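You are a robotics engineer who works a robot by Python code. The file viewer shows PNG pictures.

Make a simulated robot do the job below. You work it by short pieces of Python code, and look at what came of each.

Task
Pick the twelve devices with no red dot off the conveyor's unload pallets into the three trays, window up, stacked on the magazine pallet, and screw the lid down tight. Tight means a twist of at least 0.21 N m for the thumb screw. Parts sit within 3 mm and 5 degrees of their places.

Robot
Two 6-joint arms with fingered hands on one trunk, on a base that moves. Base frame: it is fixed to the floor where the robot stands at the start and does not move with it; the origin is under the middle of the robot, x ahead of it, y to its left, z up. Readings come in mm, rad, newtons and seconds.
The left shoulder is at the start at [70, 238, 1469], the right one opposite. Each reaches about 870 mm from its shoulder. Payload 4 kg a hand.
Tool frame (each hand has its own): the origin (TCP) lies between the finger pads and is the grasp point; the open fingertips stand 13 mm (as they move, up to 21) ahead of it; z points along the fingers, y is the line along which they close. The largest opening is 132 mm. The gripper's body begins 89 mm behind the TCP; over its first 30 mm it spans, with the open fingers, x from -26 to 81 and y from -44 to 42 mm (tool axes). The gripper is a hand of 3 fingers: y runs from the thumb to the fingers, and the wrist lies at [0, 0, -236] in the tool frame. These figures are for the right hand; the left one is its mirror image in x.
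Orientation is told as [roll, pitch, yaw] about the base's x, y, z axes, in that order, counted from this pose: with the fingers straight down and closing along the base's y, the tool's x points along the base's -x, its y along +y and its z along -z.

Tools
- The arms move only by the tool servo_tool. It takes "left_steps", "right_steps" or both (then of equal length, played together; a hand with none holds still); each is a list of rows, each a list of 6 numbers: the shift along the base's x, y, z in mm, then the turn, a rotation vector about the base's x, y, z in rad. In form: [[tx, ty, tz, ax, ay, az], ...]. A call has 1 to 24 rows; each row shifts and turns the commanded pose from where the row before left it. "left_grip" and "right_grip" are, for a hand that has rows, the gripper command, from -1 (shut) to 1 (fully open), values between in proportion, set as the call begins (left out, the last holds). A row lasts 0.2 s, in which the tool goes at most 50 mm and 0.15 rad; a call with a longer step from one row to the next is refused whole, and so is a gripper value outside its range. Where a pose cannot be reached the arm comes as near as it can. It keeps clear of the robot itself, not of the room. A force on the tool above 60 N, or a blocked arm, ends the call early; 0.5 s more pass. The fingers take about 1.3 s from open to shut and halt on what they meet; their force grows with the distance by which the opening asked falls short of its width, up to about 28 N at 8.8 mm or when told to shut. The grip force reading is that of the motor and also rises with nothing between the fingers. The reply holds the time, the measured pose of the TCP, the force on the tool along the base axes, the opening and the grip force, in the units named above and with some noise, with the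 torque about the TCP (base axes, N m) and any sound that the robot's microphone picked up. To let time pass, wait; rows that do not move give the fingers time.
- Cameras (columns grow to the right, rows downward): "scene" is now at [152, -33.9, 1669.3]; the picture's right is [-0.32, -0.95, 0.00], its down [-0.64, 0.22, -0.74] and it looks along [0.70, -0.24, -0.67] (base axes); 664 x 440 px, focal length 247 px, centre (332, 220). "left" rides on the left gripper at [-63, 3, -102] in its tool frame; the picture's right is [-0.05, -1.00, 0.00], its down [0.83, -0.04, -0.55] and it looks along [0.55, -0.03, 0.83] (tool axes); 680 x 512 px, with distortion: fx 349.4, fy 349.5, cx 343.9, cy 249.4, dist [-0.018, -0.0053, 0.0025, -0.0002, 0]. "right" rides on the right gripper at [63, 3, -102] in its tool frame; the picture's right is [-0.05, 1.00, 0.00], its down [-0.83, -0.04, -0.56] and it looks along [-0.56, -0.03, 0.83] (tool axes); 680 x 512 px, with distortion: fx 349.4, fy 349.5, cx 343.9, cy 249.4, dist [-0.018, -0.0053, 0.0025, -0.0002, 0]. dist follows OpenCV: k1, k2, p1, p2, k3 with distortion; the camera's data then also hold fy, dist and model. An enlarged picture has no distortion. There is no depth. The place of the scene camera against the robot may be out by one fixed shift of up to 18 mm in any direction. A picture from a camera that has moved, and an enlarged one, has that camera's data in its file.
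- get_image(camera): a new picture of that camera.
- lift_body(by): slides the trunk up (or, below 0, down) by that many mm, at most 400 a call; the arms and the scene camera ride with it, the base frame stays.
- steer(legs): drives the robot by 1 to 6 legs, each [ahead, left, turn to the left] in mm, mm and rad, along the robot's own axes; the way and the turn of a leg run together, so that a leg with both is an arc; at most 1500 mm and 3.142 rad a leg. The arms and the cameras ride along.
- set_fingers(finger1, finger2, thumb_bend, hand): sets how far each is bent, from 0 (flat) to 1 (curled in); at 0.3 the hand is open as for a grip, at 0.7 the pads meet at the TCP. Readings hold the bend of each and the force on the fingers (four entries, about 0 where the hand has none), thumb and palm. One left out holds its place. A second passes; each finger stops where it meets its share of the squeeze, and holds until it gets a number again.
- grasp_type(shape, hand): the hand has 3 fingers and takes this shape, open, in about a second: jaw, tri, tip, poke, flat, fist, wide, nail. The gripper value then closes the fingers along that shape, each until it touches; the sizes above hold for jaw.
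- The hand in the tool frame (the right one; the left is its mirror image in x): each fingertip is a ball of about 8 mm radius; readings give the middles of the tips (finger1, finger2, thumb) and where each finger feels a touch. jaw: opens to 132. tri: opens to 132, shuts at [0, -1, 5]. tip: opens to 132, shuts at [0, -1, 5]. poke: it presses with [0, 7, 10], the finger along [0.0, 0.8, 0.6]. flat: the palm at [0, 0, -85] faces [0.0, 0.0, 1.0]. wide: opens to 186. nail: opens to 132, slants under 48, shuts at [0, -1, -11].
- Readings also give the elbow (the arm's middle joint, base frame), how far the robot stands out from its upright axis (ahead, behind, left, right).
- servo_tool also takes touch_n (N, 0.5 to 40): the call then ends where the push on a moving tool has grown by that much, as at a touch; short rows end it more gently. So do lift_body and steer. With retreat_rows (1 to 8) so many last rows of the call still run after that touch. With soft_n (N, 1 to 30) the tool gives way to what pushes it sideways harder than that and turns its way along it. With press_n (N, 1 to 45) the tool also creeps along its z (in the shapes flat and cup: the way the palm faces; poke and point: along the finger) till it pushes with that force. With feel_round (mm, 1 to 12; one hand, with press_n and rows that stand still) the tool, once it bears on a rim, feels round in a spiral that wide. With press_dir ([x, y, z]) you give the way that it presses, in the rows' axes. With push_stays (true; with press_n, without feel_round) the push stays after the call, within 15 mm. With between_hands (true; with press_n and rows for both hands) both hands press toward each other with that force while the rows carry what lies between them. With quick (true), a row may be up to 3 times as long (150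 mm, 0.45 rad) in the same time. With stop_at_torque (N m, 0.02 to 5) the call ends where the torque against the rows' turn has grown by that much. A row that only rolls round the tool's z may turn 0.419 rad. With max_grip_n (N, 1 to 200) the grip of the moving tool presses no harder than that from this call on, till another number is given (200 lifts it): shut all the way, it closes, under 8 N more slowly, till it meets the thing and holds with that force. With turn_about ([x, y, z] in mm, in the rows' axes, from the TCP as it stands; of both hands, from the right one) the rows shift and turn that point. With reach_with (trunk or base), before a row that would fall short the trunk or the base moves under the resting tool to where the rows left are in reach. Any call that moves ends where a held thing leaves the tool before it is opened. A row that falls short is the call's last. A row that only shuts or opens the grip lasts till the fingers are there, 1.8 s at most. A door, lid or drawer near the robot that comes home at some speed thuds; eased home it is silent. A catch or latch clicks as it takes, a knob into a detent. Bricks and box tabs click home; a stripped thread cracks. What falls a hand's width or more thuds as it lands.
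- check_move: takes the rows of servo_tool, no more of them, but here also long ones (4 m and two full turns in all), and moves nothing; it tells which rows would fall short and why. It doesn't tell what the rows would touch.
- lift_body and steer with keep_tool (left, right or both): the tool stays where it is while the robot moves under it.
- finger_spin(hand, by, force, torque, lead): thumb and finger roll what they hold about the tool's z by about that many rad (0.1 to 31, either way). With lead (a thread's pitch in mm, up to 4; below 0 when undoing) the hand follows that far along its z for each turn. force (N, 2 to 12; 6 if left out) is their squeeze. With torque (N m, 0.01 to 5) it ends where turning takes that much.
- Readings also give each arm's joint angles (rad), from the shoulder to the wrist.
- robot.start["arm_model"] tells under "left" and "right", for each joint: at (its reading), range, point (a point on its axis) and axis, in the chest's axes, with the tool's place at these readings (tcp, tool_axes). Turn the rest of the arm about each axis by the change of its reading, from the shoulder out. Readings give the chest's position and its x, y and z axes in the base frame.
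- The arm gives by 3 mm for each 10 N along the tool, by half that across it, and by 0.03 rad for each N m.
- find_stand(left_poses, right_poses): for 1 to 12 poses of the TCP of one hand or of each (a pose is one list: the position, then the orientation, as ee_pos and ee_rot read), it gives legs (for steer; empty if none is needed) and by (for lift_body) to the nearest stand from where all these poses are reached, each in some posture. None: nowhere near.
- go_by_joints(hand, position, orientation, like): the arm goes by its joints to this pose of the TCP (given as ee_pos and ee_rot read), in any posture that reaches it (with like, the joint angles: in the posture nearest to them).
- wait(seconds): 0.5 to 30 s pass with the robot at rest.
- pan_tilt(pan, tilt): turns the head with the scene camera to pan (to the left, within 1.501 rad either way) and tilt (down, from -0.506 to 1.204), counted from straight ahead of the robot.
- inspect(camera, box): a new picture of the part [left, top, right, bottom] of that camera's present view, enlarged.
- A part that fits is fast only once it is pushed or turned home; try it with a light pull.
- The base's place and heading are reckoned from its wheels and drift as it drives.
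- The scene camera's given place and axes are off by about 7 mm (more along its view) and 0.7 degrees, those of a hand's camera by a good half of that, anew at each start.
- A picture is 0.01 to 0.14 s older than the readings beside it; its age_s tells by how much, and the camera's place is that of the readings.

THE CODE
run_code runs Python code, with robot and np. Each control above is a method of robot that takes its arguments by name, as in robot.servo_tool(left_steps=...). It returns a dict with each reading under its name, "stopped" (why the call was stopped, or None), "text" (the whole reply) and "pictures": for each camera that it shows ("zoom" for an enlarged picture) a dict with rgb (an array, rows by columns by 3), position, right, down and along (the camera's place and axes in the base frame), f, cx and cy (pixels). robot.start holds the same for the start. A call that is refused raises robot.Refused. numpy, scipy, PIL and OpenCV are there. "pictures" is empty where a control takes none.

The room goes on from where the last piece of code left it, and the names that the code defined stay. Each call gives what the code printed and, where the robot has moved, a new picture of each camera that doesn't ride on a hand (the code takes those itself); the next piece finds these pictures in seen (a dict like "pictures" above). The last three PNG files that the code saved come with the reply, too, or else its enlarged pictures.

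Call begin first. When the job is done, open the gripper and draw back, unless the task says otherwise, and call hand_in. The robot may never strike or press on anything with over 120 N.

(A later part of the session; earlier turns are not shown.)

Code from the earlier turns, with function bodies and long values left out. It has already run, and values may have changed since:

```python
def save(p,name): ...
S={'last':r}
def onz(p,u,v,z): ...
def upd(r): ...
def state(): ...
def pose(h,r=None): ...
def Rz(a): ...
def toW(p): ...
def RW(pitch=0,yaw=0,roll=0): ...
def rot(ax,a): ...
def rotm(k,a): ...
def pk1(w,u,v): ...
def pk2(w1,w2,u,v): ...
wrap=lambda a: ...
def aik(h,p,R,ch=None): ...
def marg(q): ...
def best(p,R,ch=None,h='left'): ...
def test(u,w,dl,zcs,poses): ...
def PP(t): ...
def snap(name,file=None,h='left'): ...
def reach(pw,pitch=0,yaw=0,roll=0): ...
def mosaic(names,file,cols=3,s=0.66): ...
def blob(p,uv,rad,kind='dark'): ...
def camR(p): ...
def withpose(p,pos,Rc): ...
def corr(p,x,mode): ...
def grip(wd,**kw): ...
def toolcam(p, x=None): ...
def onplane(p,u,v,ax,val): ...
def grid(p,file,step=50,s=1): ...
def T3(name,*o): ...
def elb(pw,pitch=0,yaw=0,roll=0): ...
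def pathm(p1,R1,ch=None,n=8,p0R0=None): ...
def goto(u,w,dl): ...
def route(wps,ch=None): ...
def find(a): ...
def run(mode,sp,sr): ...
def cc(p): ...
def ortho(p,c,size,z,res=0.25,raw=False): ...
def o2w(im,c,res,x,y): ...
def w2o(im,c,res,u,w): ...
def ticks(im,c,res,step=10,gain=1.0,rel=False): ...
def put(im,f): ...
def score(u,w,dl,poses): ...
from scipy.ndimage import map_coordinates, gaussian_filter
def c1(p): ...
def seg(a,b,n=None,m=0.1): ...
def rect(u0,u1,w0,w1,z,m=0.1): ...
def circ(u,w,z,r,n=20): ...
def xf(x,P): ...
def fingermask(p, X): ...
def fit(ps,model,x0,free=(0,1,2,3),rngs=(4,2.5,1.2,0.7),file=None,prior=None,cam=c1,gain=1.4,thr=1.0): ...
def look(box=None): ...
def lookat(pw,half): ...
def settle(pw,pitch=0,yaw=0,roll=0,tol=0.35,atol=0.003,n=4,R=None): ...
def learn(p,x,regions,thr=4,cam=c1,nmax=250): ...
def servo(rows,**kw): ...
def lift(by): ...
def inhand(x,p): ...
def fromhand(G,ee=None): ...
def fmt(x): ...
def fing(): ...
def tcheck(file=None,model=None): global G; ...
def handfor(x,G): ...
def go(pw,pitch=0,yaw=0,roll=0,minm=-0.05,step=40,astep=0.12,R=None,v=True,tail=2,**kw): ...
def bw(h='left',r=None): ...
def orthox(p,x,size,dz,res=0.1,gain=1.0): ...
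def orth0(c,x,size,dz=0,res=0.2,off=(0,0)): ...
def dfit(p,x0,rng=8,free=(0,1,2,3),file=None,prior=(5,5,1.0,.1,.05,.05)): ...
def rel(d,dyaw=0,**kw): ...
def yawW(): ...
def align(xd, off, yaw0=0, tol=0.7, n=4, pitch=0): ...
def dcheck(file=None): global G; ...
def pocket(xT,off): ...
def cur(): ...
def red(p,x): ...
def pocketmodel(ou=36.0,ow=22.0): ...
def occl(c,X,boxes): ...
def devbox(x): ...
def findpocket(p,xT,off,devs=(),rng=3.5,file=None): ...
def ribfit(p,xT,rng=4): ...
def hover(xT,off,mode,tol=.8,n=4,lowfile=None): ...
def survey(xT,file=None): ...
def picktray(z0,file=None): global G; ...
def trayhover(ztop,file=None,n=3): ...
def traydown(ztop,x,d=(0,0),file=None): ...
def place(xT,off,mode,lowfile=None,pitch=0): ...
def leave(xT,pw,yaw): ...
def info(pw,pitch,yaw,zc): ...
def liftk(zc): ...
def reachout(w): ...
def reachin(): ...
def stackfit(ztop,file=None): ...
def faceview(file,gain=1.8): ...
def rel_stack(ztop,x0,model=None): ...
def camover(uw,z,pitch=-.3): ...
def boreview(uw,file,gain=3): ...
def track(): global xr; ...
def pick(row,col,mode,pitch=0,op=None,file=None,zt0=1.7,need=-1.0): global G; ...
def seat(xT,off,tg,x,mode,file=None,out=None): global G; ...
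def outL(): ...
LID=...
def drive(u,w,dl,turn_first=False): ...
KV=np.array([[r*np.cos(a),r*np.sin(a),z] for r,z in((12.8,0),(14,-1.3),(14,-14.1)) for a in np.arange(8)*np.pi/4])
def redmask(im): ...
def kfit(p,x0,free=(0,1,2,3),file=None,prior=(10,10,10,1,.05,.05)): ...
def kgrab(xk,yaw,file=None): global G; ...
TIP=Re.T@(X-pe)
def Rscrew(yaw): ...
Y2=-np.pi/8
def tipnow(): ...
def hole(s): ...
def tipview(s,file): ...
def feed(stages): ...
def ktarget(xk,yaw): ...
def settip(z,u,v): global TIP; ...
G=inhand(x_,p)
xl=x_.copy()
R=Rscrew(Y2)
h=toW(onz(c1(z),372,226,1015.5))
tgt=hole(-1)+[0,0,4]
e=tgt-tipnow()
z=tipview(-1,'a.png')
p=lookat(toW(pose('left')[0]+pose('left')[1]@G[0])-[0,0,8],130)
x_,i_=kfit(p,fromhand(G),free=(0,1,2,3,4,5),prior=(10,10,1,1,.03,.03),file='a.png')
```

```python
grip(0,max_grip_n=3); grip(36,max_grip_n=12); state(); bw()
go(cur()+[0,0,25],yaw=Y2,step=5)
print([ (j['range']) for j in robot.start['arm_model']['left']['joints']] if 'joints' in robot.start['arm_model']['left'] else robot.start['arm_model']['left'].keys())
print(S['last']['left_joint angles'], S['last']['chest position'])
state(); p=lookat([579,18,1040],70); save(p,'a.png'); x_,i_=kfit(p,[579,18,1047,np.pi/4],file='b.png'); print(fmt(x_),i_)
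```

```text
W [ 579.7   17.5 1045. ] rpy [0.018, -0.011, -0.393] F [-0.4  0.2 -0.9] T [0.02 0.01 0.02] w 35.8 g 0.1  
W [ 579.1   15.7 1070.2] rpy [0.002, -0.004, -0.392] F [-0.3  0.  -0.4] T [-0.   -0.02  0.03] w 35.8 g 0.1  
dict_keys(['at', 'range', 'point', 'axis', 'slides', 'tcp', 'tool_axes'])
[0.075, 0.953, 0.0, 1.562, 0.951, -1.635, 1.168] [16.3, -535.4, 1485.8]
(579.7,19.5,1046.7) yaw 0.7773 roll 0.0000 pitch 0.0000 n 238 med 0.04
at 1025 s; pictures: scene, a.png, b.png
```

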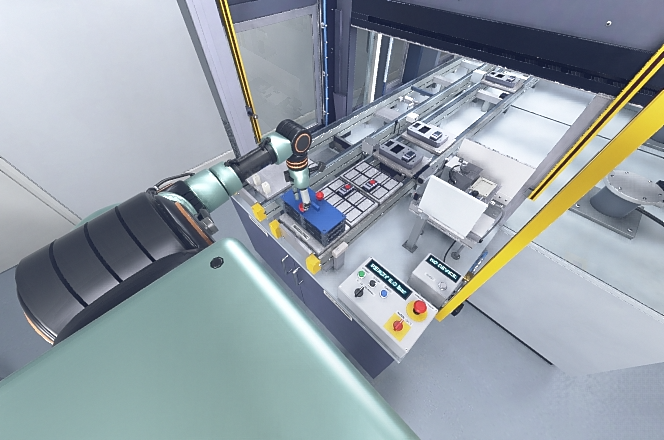

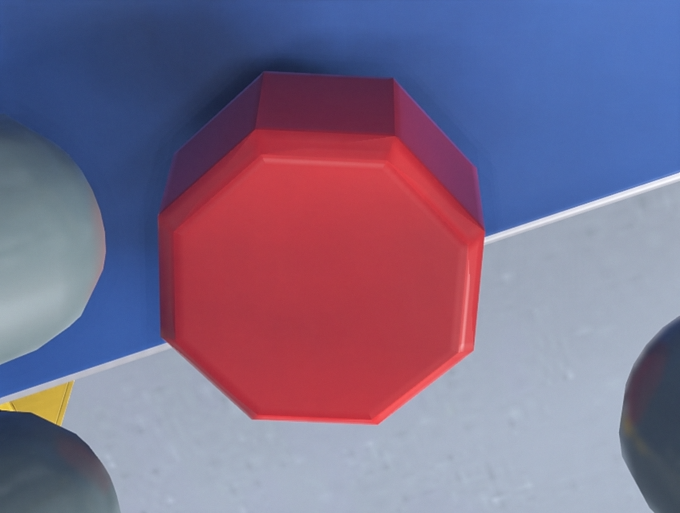

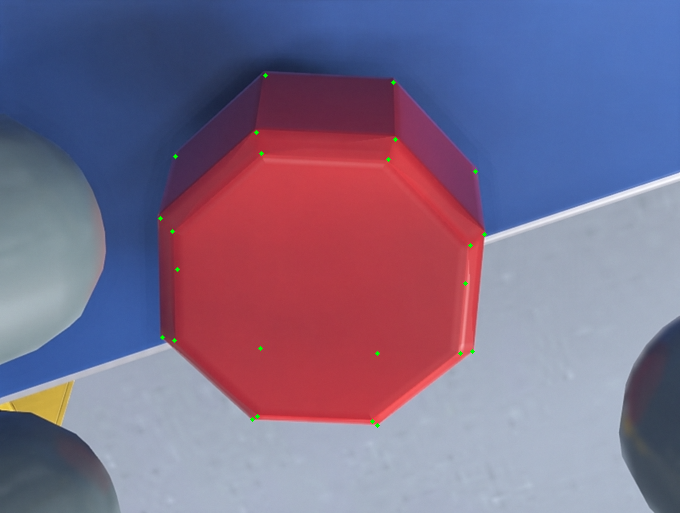

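```python
xn=x_.copy()
print(robot.start['arm_model']['left']['range'])
for y in (-112.5,-67.5,-22.5,22.5,45,67.5,90):
    print(y, info([579,18,1044],0,np.radians(y),1486), info([656,18,1044],0,np.radians(y),1486))
print(robot.check_move(left_steps=[[0,0,0,0,0,np.pi/2]])['text'])
```

```text
[[-1.15192, 2.96706], [-0.40143, 2.56563], [0.0, 0.0], [0.03491, 2.51327], [-2.86234, 2.86234], [-2.00713, 2.00713], [-3.00197, 3.00197]]
-112.5 (0.39, [265.0, -26.0, 1286.0], [0.88, 1.49, -1.61]) (0.33, [354.0, -78.0, 1270.0], [0.66, 1.16, -1.68])
-67.5 (0.39, [265.0, -26.0, 1286.0], [0.88, 1.49, -1.61]) (0.33, [354.0, -78.0, 1270.0], [0.66, 1.16, -1.68])
-22.5 (0.39, [265.0, -26.0, 1286.0], [0.88, 1.49, -1.61]) (0.33, [354.0, -78.0, 1270.0], [0.66, 1.16, -1.68])
22.5 (0.39, [265.0, -26.0, 1286.0], [0.88, 1.49, -1.61]) (0.33, [354.0, -78.0, 1270.0], [0.66, 1.16, -1.68])
45 (0.39, [265.0, -26.0, 1286.0], [0.88, 1.49, -1.61]) (0.33, [354.0, -78.0, 1270.0], [0.66, 1.16, -1.68])
67.5 (0.32, [265.0, -26.0, 1286.0], [0.88, 1.49, -1.61]) (0.33, [354.0, -78.0, 1270.0], [0.66, 1.16, -1.68])
90 (-0.07, [265.0, -26.0, 1286.0], [0.88, 1.49, -1.61]) (0.12, [354.0, -78.0, 1270.0], [0.66, 1.16, -1.68])
every row is in reach
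left fingertips at the last pose, as now bent (base frame): [[551.0, -108.0, 1065.0], [536.0, -128.0, 1065.0], [585.0, -150.0, 1066.0]]
at 1025 s; pictures: scene
```

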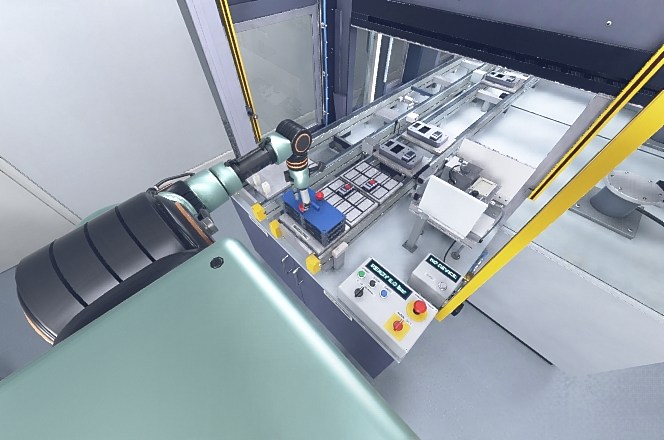

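```python
def flatyaw(x,near):
    q=np.pi/4; y=x[3]+q/2; return y+q*np.round((near-y)/q)
def kmeas(x,file=None,half=130):
    state(); p=lookat(x[:3]-[0,0,8],half); x_,i_=kfit(p,x,prior=(10,10,3,1,1,1),file=file); ok=float(i_.split()[-1])<.13 and np.linalg.norm(x_[:3]-x[:3])<5
    return (x_ if ok else x.copy()),ok,i_
def place_on(x,near,file=None):
    y=flatyaw(x,near); go(ktarget(x,y),yaw=y,step=3,astep=.14,v=False,tail=1)
    for k in range(3):
        x,ok,i_=kmeas(x,file); y2=flatyaw(x,y); e=ktarget(x,y2)-cur(); dy=float(wrap(y2-yawW()))
        if not ok: print('   fit bad',i_); break
        if (np.abs(e[:2]).max()<.9 and abs(e[2])<1.2 and abs(dy)<.04) or k==2: break
        rel(e*.6,dyaw=dy,v=False,tail=1); y=y2
    return x,y,e
def turn(dy,astep,tq,tail=2):
    n=int(np.ceil(abs(dy)/astep)); off=S['cmd'][1]@np.array([0,1.4,0])
    r=upd(robot.servo_tool(left_steps=[[0,0,-.3/1.57*abs(dy)/n,0,0,dy/n]]*n+[[0]*6]*tail,turn_about=[float(a) for a in off],stop_at_torque=tq)); S['cmd']=pose('left'); return r
def stroke(x,near,dy,force=10,tq=.12,astep=.1,file=None,op=28):
    x,y,e=place_on(x,near,file); grip(0,max_grip_n=force); y0=yawW(); r=turn(dy,astep,tq); d=float(wrap(yawW()-y0))
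    print(f'top {x[2]:.1f} xy {x[:2].round(1)} y0 {np.degrees(y0):.0f} turned {np.degrees(d):.0f} T {r["left_torque"]} F {r["left_mean force"] if "left_mean force" in r else r["left_ft_force"]} w {r["left_width"]} g {r["left_grip_force"]}',r['stopped'] or '',[l for l in r['text'].split('\n') if 'sound' in l or 'heard' in l])
    x=x.copy(); x[3]=(x[3]+d)%(np.pi/4); x[2]+=d*.19
    if not r['stopped']: grip(op)
    return x,r
y=flatyaw(xn,np.radians(62)); go(ktarget(xn,y)+[0,0,20],yaw=y); grip(30)
go(ktarget(xn,y),yaw=y,step=3,touch_n=3); assert not S['last']['stopped']
for k in range(4):
    xn,r=stroke(xn,np.radians(60),-np.pi/2,file='a.png')
    if r['stopped']: break
save(look(),'b.png')
```

```text
W [ 580.5   16.9 1062. ] rpy [-0.0, 0.001, 1.171] F [ 0.2  0.3 -0.1] T [ 0.01 -0.01 -0.04] w 35.8 g 0.1  
W [ 579.3   17.1 1043.8] rpy [-0.001, 0.001, 1.167] F [-0.5 -0.6  0.3] T [ 0.03 -0.01 -0.02] w 30.2 g 0.1  
   fit bad n 143 med 0.17
top 1046.0 xy [581.2  19.6] y0 67 turned -90 T [-0.02, -0.04, 0.07] F [-3.31, -0.69, -0.09] w 16.8 g 9.7  []
top 1046.0 xy [578.9  19.2] y0 69 turned -90 T [-0.01, 0.0, 0.01] F [-2.48, 0.51, 0.0] w 18.0 g 9.9  []
top 1046.2 xy [580.9  19.9] y0 70 turned -90 T [0.01, 0.02, 0.02] F [-1.96, 0.94, 0.15] w 16.6 g 10.2  []
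top 1045.7 xy [579.8  19. ] y0 71 turned -90 T [0.0, 0.05, 0.03] F [-1.05, 0.98, 0.19] w 17.1 g 7.0  []
at 1077 s; pictures: scene, a.png, b.png
```

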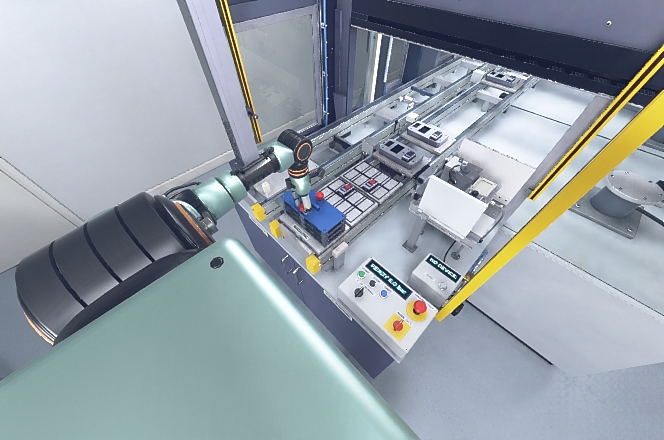

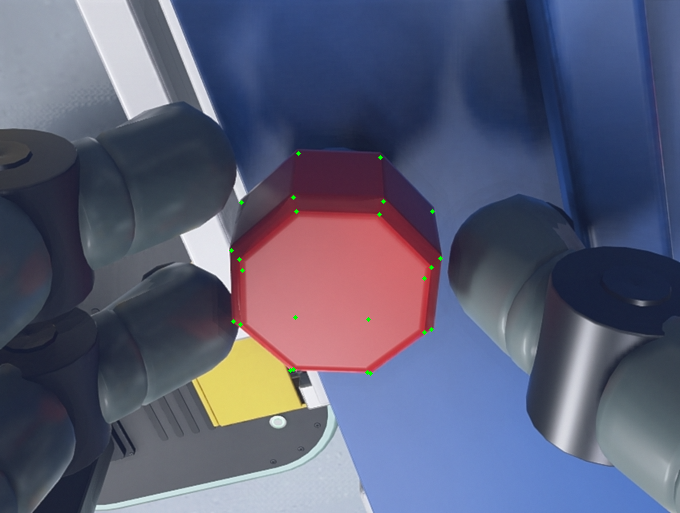

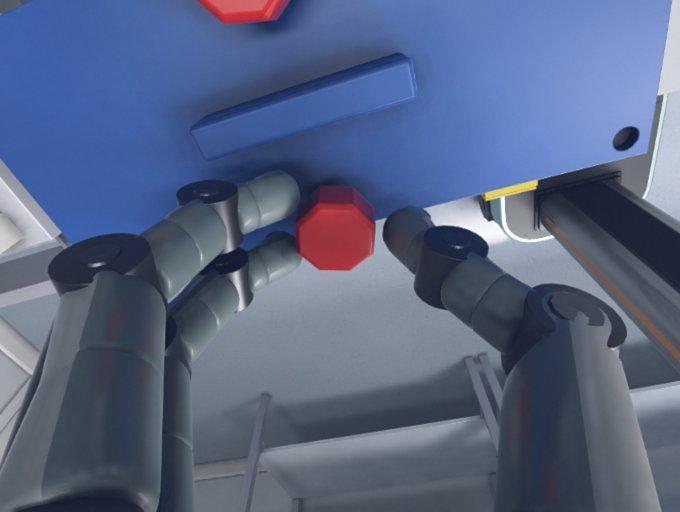

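```python
for k in range(8):
    xn,r=stroke(xn,np.radians(55),-np.pi/2,file='a.png',op=29)
    if r['stopped']: break
save(look(),'b.png')
```

```text
top 1045.4 xy [580.8  19.2] y0 72 turned -90 T [0.02, 0.02, 0.0] F [-0.88, 0.94, 0.21] w 19.0 g 7.8  []
top 1045.3 xy [581.7  18.3] y0 74 turned -90 T [-0.02, 0.0, 0.03] F [0.01, -0.21, 0.53] w 18.4 g 8.0  []
   fit bad n 143 med 0.14
top 1044.6 xy [581.1  18.2] y0 75 turned -90 T [0.01, 0.0, 0.03] F [-3.67, 1.92, 0.48] w 18.1 g 9.8  []
   fit bad n 144 med 0.15
top 1043.9 xy [580.4  18.6] y0 78 turned -90 T [0.0, 0.04, 0.03] F [-4.32, 0.5, 0.12] w 18.5 g 10.0  []
   fit bad n 187 med 0.69
top 1043.6 xy [580.4  18.6] y0 33 turned -90 T [0.01, -0.01, 0.03] F [-1.35, -1.53, 0.3] w 18.9 g 7.9  []
   fit bad n 186 med 0.72
top 1043.3 xy [580.4  18.6] y0 33 turned -90 T [0.03, -0.01, 0.04] F [-3.77, 0.85, 0.34] w 18.3 g 10.1  []
   fit bad n 186 med 0.80
top 1043.0 xy [580.4  18.6] y0 33 turned -90 T [-0.01, 0.04, 0.04] F [-4.74, 0.5, 0.25] w 16.5 g 9.8  []
   fit bad n 187 med 0.81
top 1042.7 xy [580.4  18.6] y0 33 turned -90 T [-0.02, 0.01, 0.02] F [-2.93, -3.47, -2.28] w 19.2 g 10.1  []
at 1163 s; pictures: scene, a.png, b.png
```

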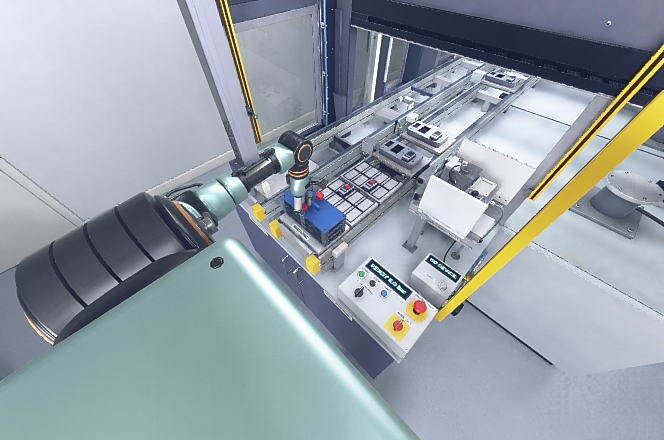

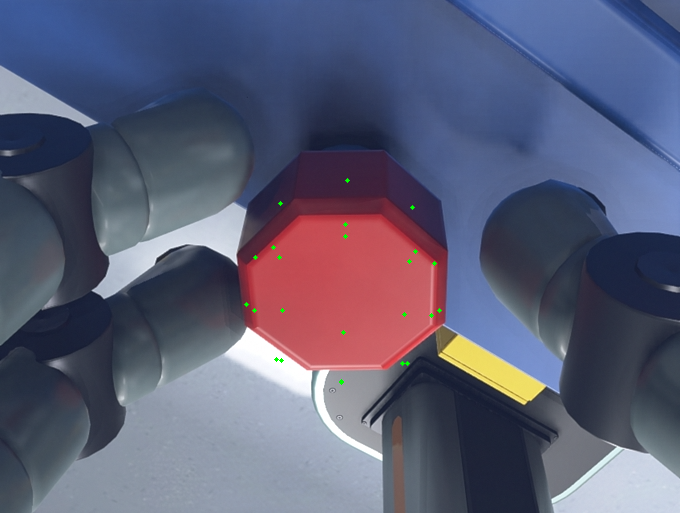

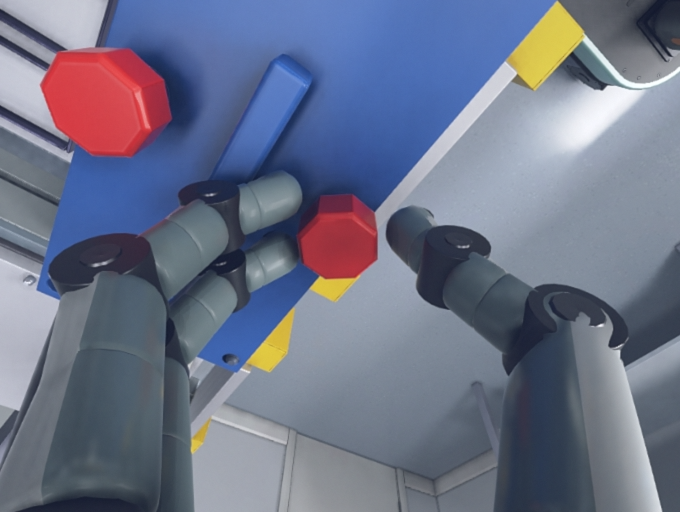

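```python
print(KV.round(2)[::8], KV.shape); print(KV[:4].round(2))
go(cur()+[0,0,22],yaw=yawW(),step=5,v=False); go(cur(),yaw=0)
state(); p=look(); z=lookat(xn[:3]-[0,0,6],80); save(z,'a.png'); print(kfit(z,xn,file='b.png'))
x_,i_=fit(p,LID,xl[:4],rngs=(3,2,1.2,.7),file='c.png'); print(fmt(x_),i_)
```

```text
[[ 12.8   0.    0. ]
 [ 14.    0.   -1.3]
 [ 14.    0.  -14.1]] (24, 3)
[[12.8   0.    0.  ]
 [ 9.05  9.05  0.  ]
 [ 0.   12.8   0.  ]
 [-9.05  9.05  0.  ]]
W [ 584.1   18.  1059.2] rpy [0.004, 0.001, -0.002] F [ 0.6  0.3 -0.3] T [ 0.   -0.01  0.  ] w 29.2 g 0.0  
(array([ 578.93,   19.52, 1039.95,    0.3 ,    0.  ,    0.  ]), 'n 194 med 0.14')
(622.3,17.4,1016.4) yaw 0.0023 roll 0.0000 pitch 0.0000 n 103 inl 0.72 med 0.22
at 1168 s; pictures: scene, a.png, b.png, c.png
```

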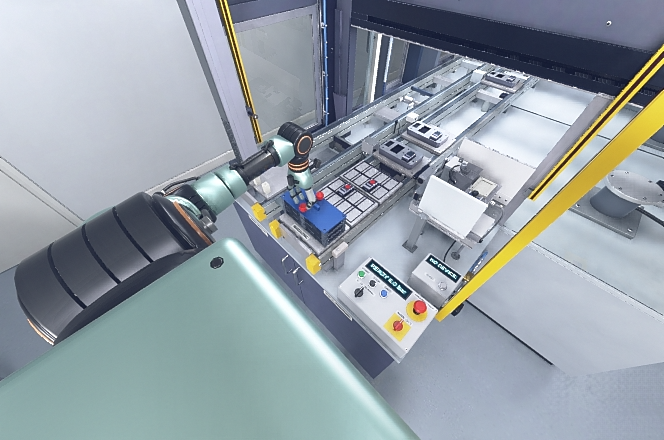

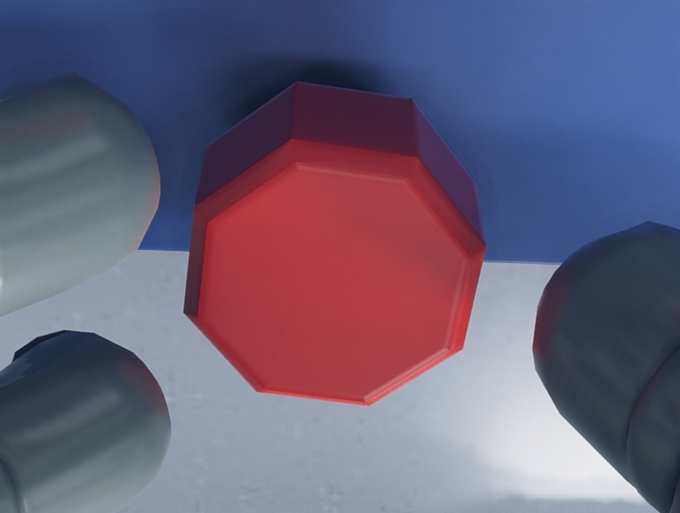

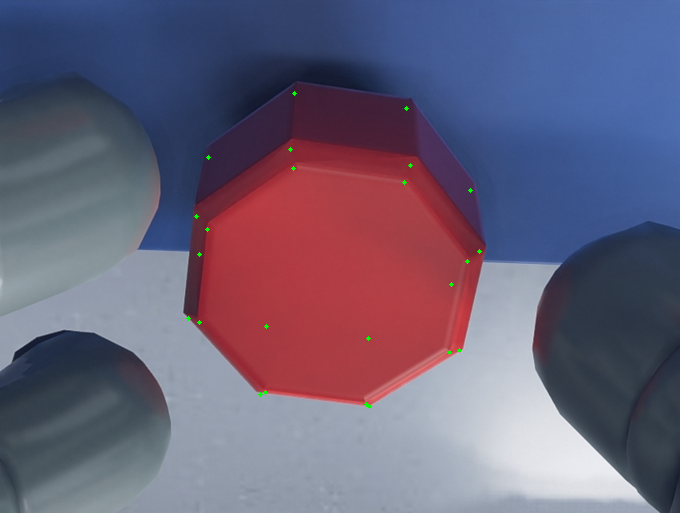

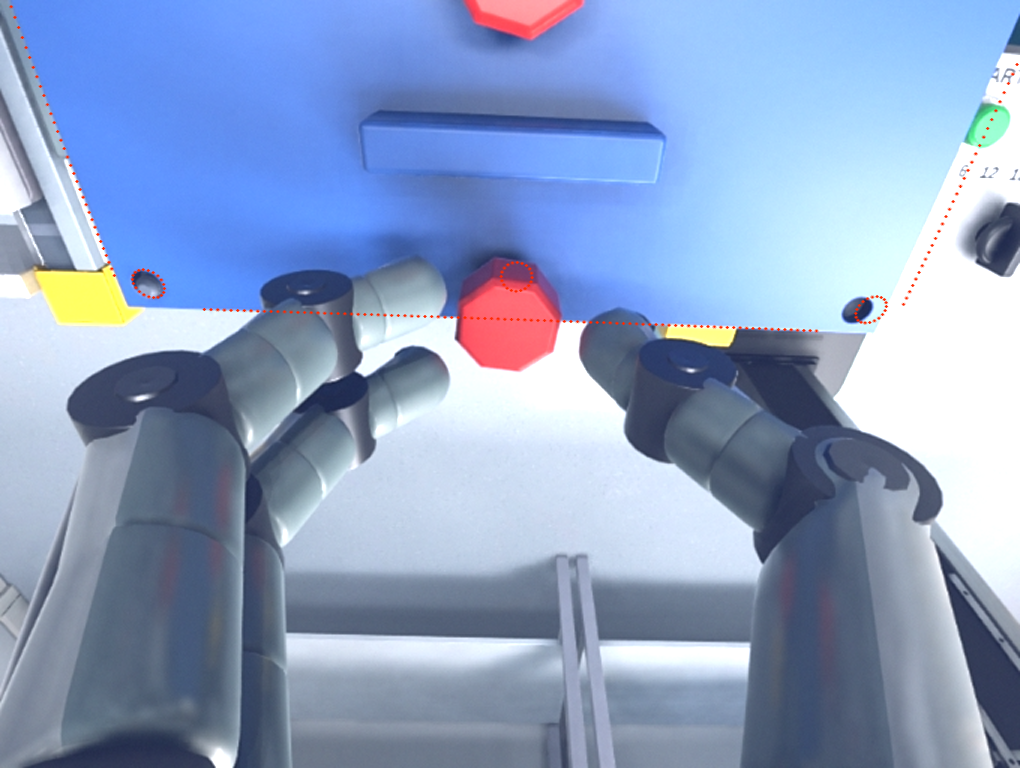

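```python
def redmask(im):
    im=im.astype(float); return gaussian_filter((im[...,0]-im[...,1])/(im[...,0]+im[...,1]+20),.8)>.14
x_,i_=kfit(z,xn,file='b.png'); print(fmt(x_),i_)
for d in ([0,0],[0,2],[0,3]):
    x2,i2=fit(p,LID,[x_[0]+38+d[0],x_[1]+d[1],1014.5,0.0],rngs=(3,2,1.2,.7),file='c.png'); print(fmt(x2),i2)
```

```text
(580.9,19.4,1042.7) yaw 0.2854 roll 0.0000 pitch 0.0000 n 289 med 0.04
(620.6,19.9,1013.5) yaw 0.0028 roll 0.0000 pitch 0.0000 n 140 inl 0.82 med 0.12
(620.6,19.9,1013.5) yaw 0.0029 roll 0.0000 pitch 0.0000 n 140 inl 0.82 med 0.12
(621.9,22.1,1016.2) yaw 0.0036 roll 0.0000 pitch 0.0000 n 123 inl 0.74 med 0.07
at 1168 s; pictures: b.png, c.png
```

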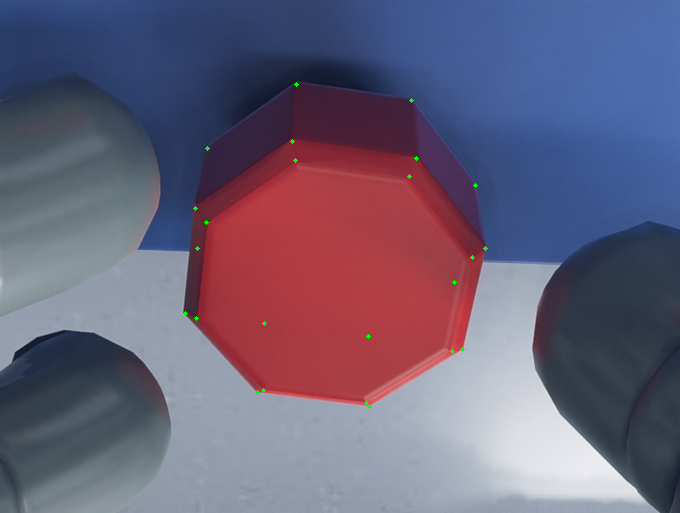

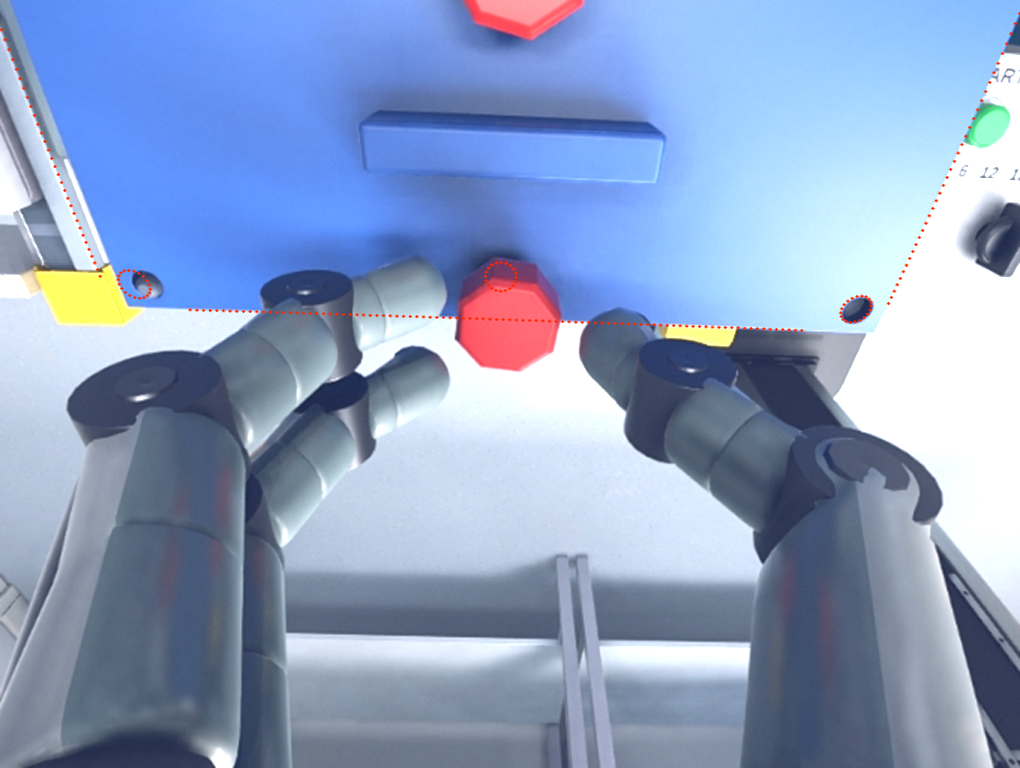

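```python
xn=x_.copy()
def stroke(x,near,yend,force=10,tq=.12,astep=.1,file=None,op=29):
    x,y,e=place_on(x,near,file); grip(0,max_grip_n=force); y0=yawW(); r=turn(yend-y0,astep,tq); d=float(wrap(yawW()-y0))
    print(f'top {x[2]:.1f} xy {x[:2].round(1)} k {np.degrees(x[3])%45:.1f} y0 {np.degrees(y0):.0f} turned {np.degrees(d):.0f} T {r["left_torque"]} F {r["left_mean force"] if "left_mean force" in r else r["left_ft_force"]} w {r["left_width"]} g {r["left_grip_force"]}',r['stopped'] or '',[l for l in r['text'].split('\n') if 'sound' in l or 'heard' in l])
    x=x.copy(); x[3]=(x[3]+d)%(np.pi/4); x[2]+=d*.19
    if not r['stopped']: grip(op)
    return x,r
y=flatyaw(xn,np.radians(52)); go(ktarget(xn,y)+[0,0,20],yaw=y)
go(ktarget(xn,y),yaw=y,step=3,touch_n=3); assert not S['last']['stopped']
for k in range(6):
    xn,r=stroke(xn,np.radians(52),np.radians(-20),file='a.png',astep=.07)
    if r['stopped'] or r['left_torque'][2]>.09: break
save(look(),'b.png')
```

```text
W [ 581.8   19.5 1061.2] rpy [0.004, 0.006, 0.675] F [ 1.  -0.9 -1. ] T [-0.02  0.    0.  ] w 29.2 g 0.1  
W [ 582.1   20.2 1040.3] rpy [0.002, 0.006, 0.673] F [-0.3  1.1  1.3] T [-0.01 -0.05 -0.02] w 29.2 g 0.0  
top 1045.0 xy [579.5  19.9] k 16.0 y0 39 turned -59 T [0.0, 0.0, 0.05] F [0.35, -0.85, 2.28] w 18.9 g 10.0  []
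Traceback (most recent call last):
  File "code137", line 12, in <module>
    xn,r=stroke(xn,np.radians(52),np.radians(-20),file='a.png',astep=.07)
         ~~~~~~^^^^^^^^^^^^^^^^^^^^^^^^^^^^^^^^^^^^^^^^^^^^^^^^^^^^^^^^^^
  File "code137", line 4, in stroke
    x,y,e=place_on(x,near,file); grip(0,max_grip_n=force); y0=yawW(); r=turn(yend-y0,astep,tq); d=float(wrap(yawW()-y0))
                                                                        ~~~~^^^^^^^^^^^^^^^^^^
  File "code133", line 17, in turn
    r=upd(robot.servo_tool(left_steps=[[0,0,-.3/1.57*abs(dy)/n,0,0,dy/n]]*n+[[0]*6]*tail,turn_about=[float(a) for a in off],stop_at_torque=tq)); S['cmd']=pose('left'); return r
          ~~~~~~~~~~~~~~~~^^^^^^^^^^^^^^^^^^^^^^^^^^^^^^^^^^^^^^^^^^^^^^^^^^^^^^^^^^^^^^^^^^^^^^^^^^^^^^^^^^^^^^^^^^^^^^^^^^^^^^^^^^^^^^^^^^^^
Refused: the rows must be a list of 1 to 24 entries
at 1185 s; pictures: scene, a.png
```

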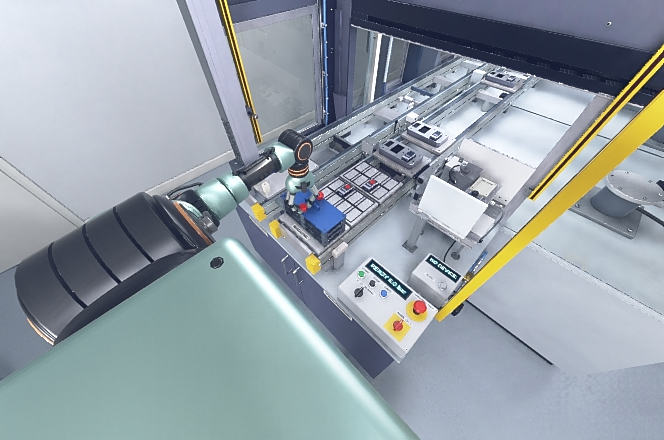

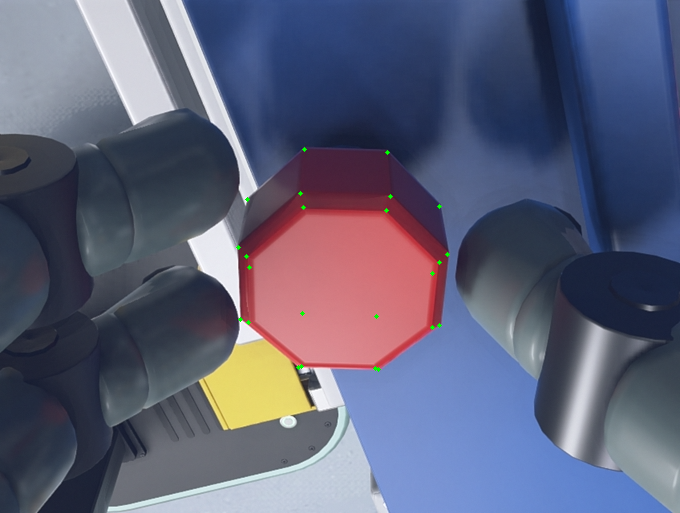

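```python
def turn(dy,astep,tq,tail=2):
    n=min(22,int(np.ceil(abs(dy)/astep))); off=S['cmd'][1]@np.array([0,1.4,0])
    r=upd(robot.servo_tool(left_steps=[[0,0,-.3/1.57*abs(dy)/n,0,0,dy/n]]*n+[[0]*6]*tail,turn_about=[float(a) for a in off],stop_at_torque=tq)); S['cmd']=pose('left'); return r
grip(29)
for k in range(6):
    xn,r=stroke(xn,np.radians(52),np.radians(-20),file='a.png',astep=.07)
    if r['stopped'] or r['left_torque'][2]>.09: break
save(look(),'b.png')
```

```text
top 1044.0 xy [580.9  19.7] k 3.0 y0 71 turned -91 T [-0.01, -0.03, 0.01] F [-0.41, -2.02, 0.15] w 17.5 g 9.9  []
top 1043.8 xy [580.   19.4] k 3.3 y0 71 turned -91 T [0.02, -0.02, 0.03] F [-0.89, -1.17, -0.39] w 19.0 g 8.5  []
top 1043.2 xy [581.   19.3] k 4.2 y0 72 turned -92 T [-0.03, 0.02, 0.04] F [-1.35, 0.66, 0.52] w 18.9 g 6.6  []
top 1043.2 xy [581.8  19.1] k 3.8 y0 71 turned -91 T [0.0, 0.01, 0.13] F [-1.81, 0.48, 0.06] w 15.9 g 9.5  []
at 1238 s; pictures: scene, a.png, b.png
```

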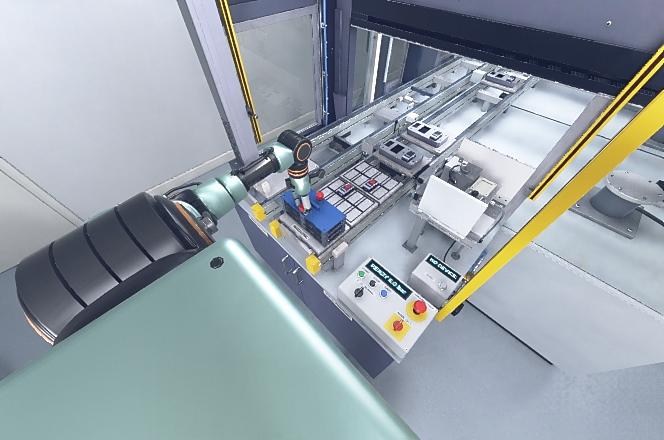

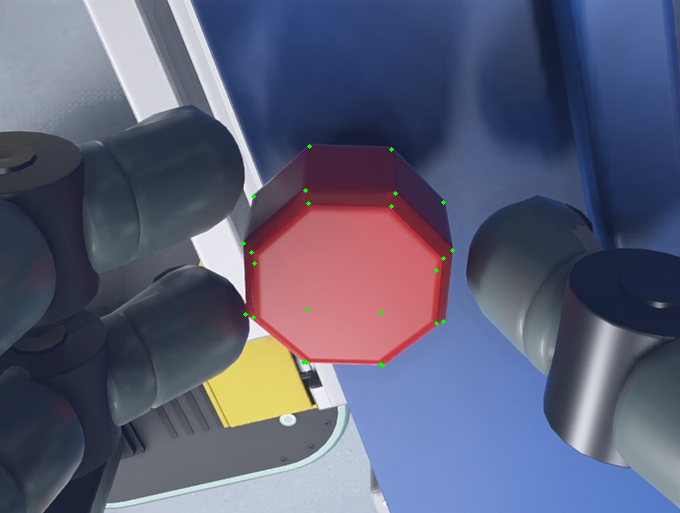

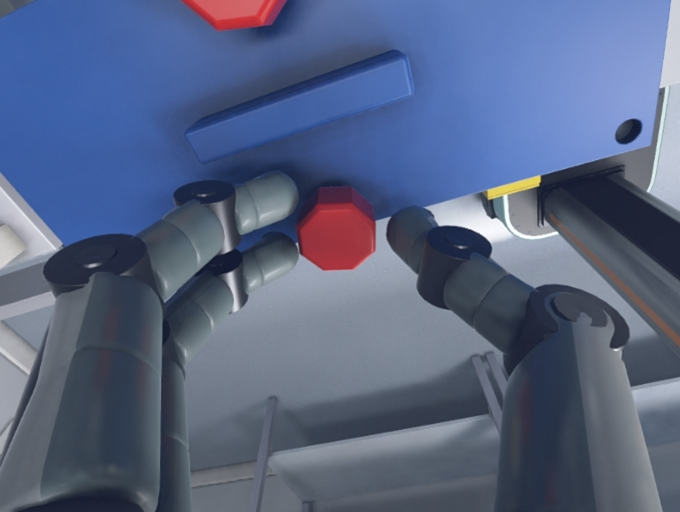

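```python
grip(34); go(cur()+[0,0,30],yaw=yawW(),step=5,v=False)
xf_=np.array([xn[0]+76,xn[1],1045.2,0,0,0]); go(xf_[:3]+[0,0,26],yaw=Y2,step=15)
state(); z=lookat(xf_[:3]-[0,0,6],80); x_,i_=kfit(z,xf_,file='a.png'); print(fmt(x_),i_); xf_=x_.copy()
y=flatyaw(xf_,np.radians(-2)); go(ktarget(xf_,y)+[0,0,18],yaw=y,step=6)
go(ktarget(xf_,y),yaw=y,step=3,touch_n=3); assert not S['last']['stopped']; grip(29)
for k in range(4):
    xf_,r=stroke(xf_,np.radians(-2),np.radians(-92),file='b.png',astep=.07)
    if r['stopped'] or r['left_torque'][2]>.09: break
save(look(),'c.png')
```

```text
W [ 656.7   18.6 1071.4] rpy [0.001, -0.003, -0.4] F [-0.3  0.6 -0.1] T [-0.01  0.02  0.  ] w 34.5 g 0.1  
(656.6,19.2,1045.5) yaw 0.1788 roll 0.0000 pitch 0.0000 n 283 med 0.04
W [ 656.2   17.8 1061.2] rpy [0.008, -0.003, -0.222] F [-1.  -0.2  0.7] T [-0.04 -0.02  0.01] w 34.5 g 0.1  
W [ 657.3   17.1 1044.2] rpy [0.008, -0.003, -0.222] F [ 0.1 -0.6  0. ] T [ 0.02 -0.    0.03] w 34.5 g 0.1  
top 1045.4 xy [657.4  19.6] k 10.3 y0 -12 turned -80 T [0.01, -0.01, 0.02] F [-3.02, -0.67, 0.22] w 18.3 g 9.7  []
top 1045.9 xy [656.5  18.8] k 21.8 y0 -2 turned -90 T [0.04, -0.03, 0.03] F [-1.51, 1.23, 0.11] w 20.5 g 10.2  []
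top 1045.6 xy [656.6  19.5] k 22.5 y0 0 turned -93 T [0.05, 0.02, 0.03] F [-2.18, 1.0, 0.66] w 20.1 g 10.1  []
top 1045.3 xy [658.   19.4] k 21.7 y0 -2 turned -89 T [0.0, 0.0, 0.04] F [-1.55, 1.27, -0.02] w 19.6 g 9.4  []
at 1288 s; pictures: scene, a.png, b.png, c.png
```

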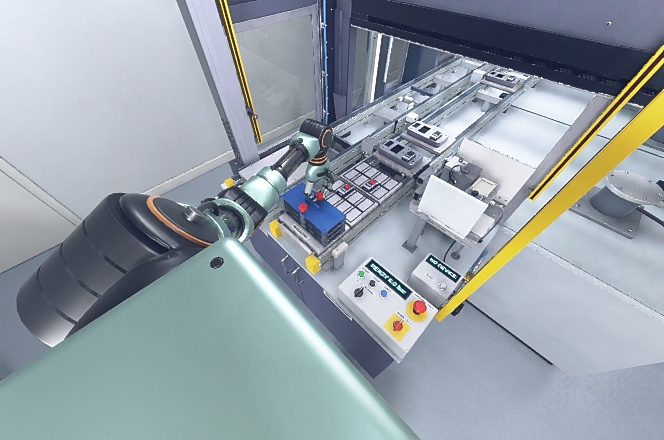

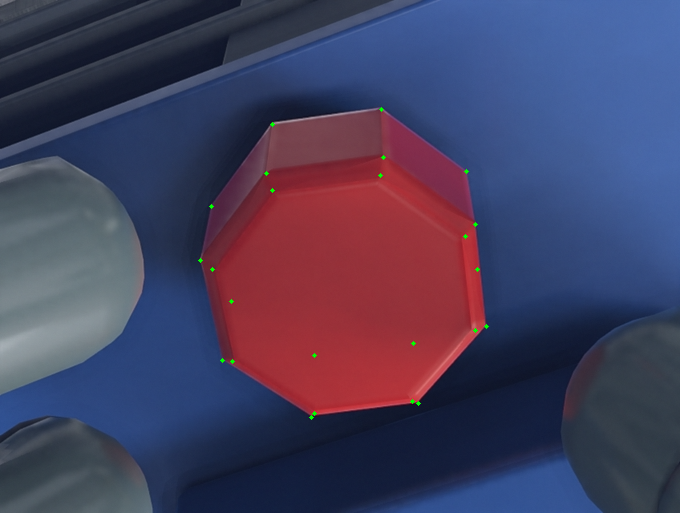

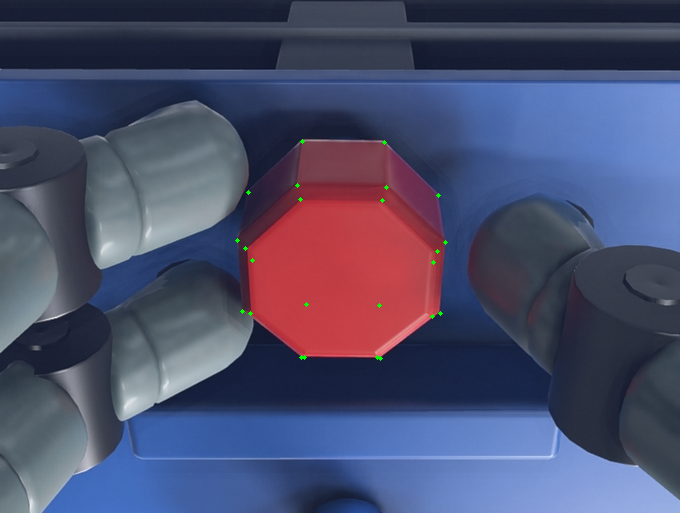

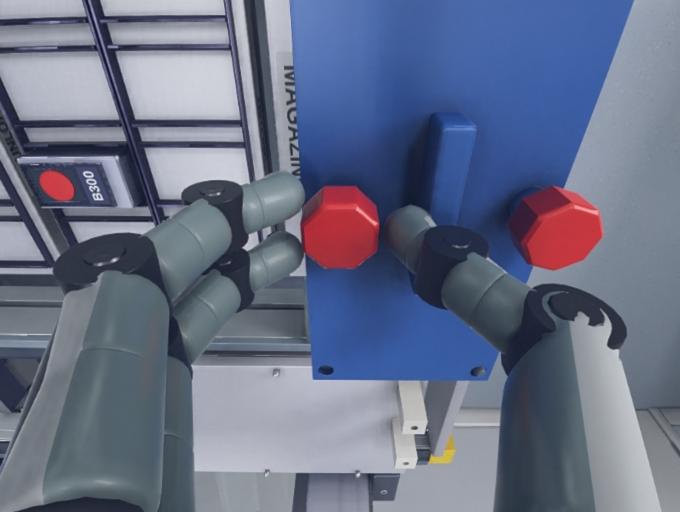

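```python
for k in range(8):
    xf_,r=stroke(xf_,np.radians(-2),np.radians(-92),file='b.png',astep=.07)
    if r['stopped'] or r['left_torque'][2]>.09: break
save(look(),'c.png')
```

```text
top 1044.9 xy [656.7  19.7] k 23.5 y0 1 turned -93 T [0.01, 0.04, 0.04] F [-2.76, -2.4, 0.11] w 19.0 g 10.2  []
top 1045.0 xy [658.   19.6] k 22.2 y0 -2 turned -90 T [-0.01, 0.01, 0.0] F [-0.49, -1.39, -0.03] w 17.3 g 9.6  []
top 1045.6 xy [657.7  20. ] k 22.8 y0 1 turned -93 T [0.0, -0.03, 0.03] F [-2.87, -0.85, -0.34] w 17.7 g 10.1  []
top 1043.9 xy [657.6  19.4] k 21.8 y0 -1 turned -91 T [0.03, -0.03, 0.01] F [-3.01, -1.46, 0.31] w 18.0 g 10.4  []
top 1043.9 xy [657.1  19.6] k 22.0 y0 -0 turned -73 T [-0.01, -0.06, 0.06] F [-1.1, 0.8, 1.3] w 18.6 g 10.1 stopped in row 19 (left hand): the torque grew by the amount asked; the commanded pose is now the measured one []
at 1347 s; pictures: scene, b.png, c.png
```

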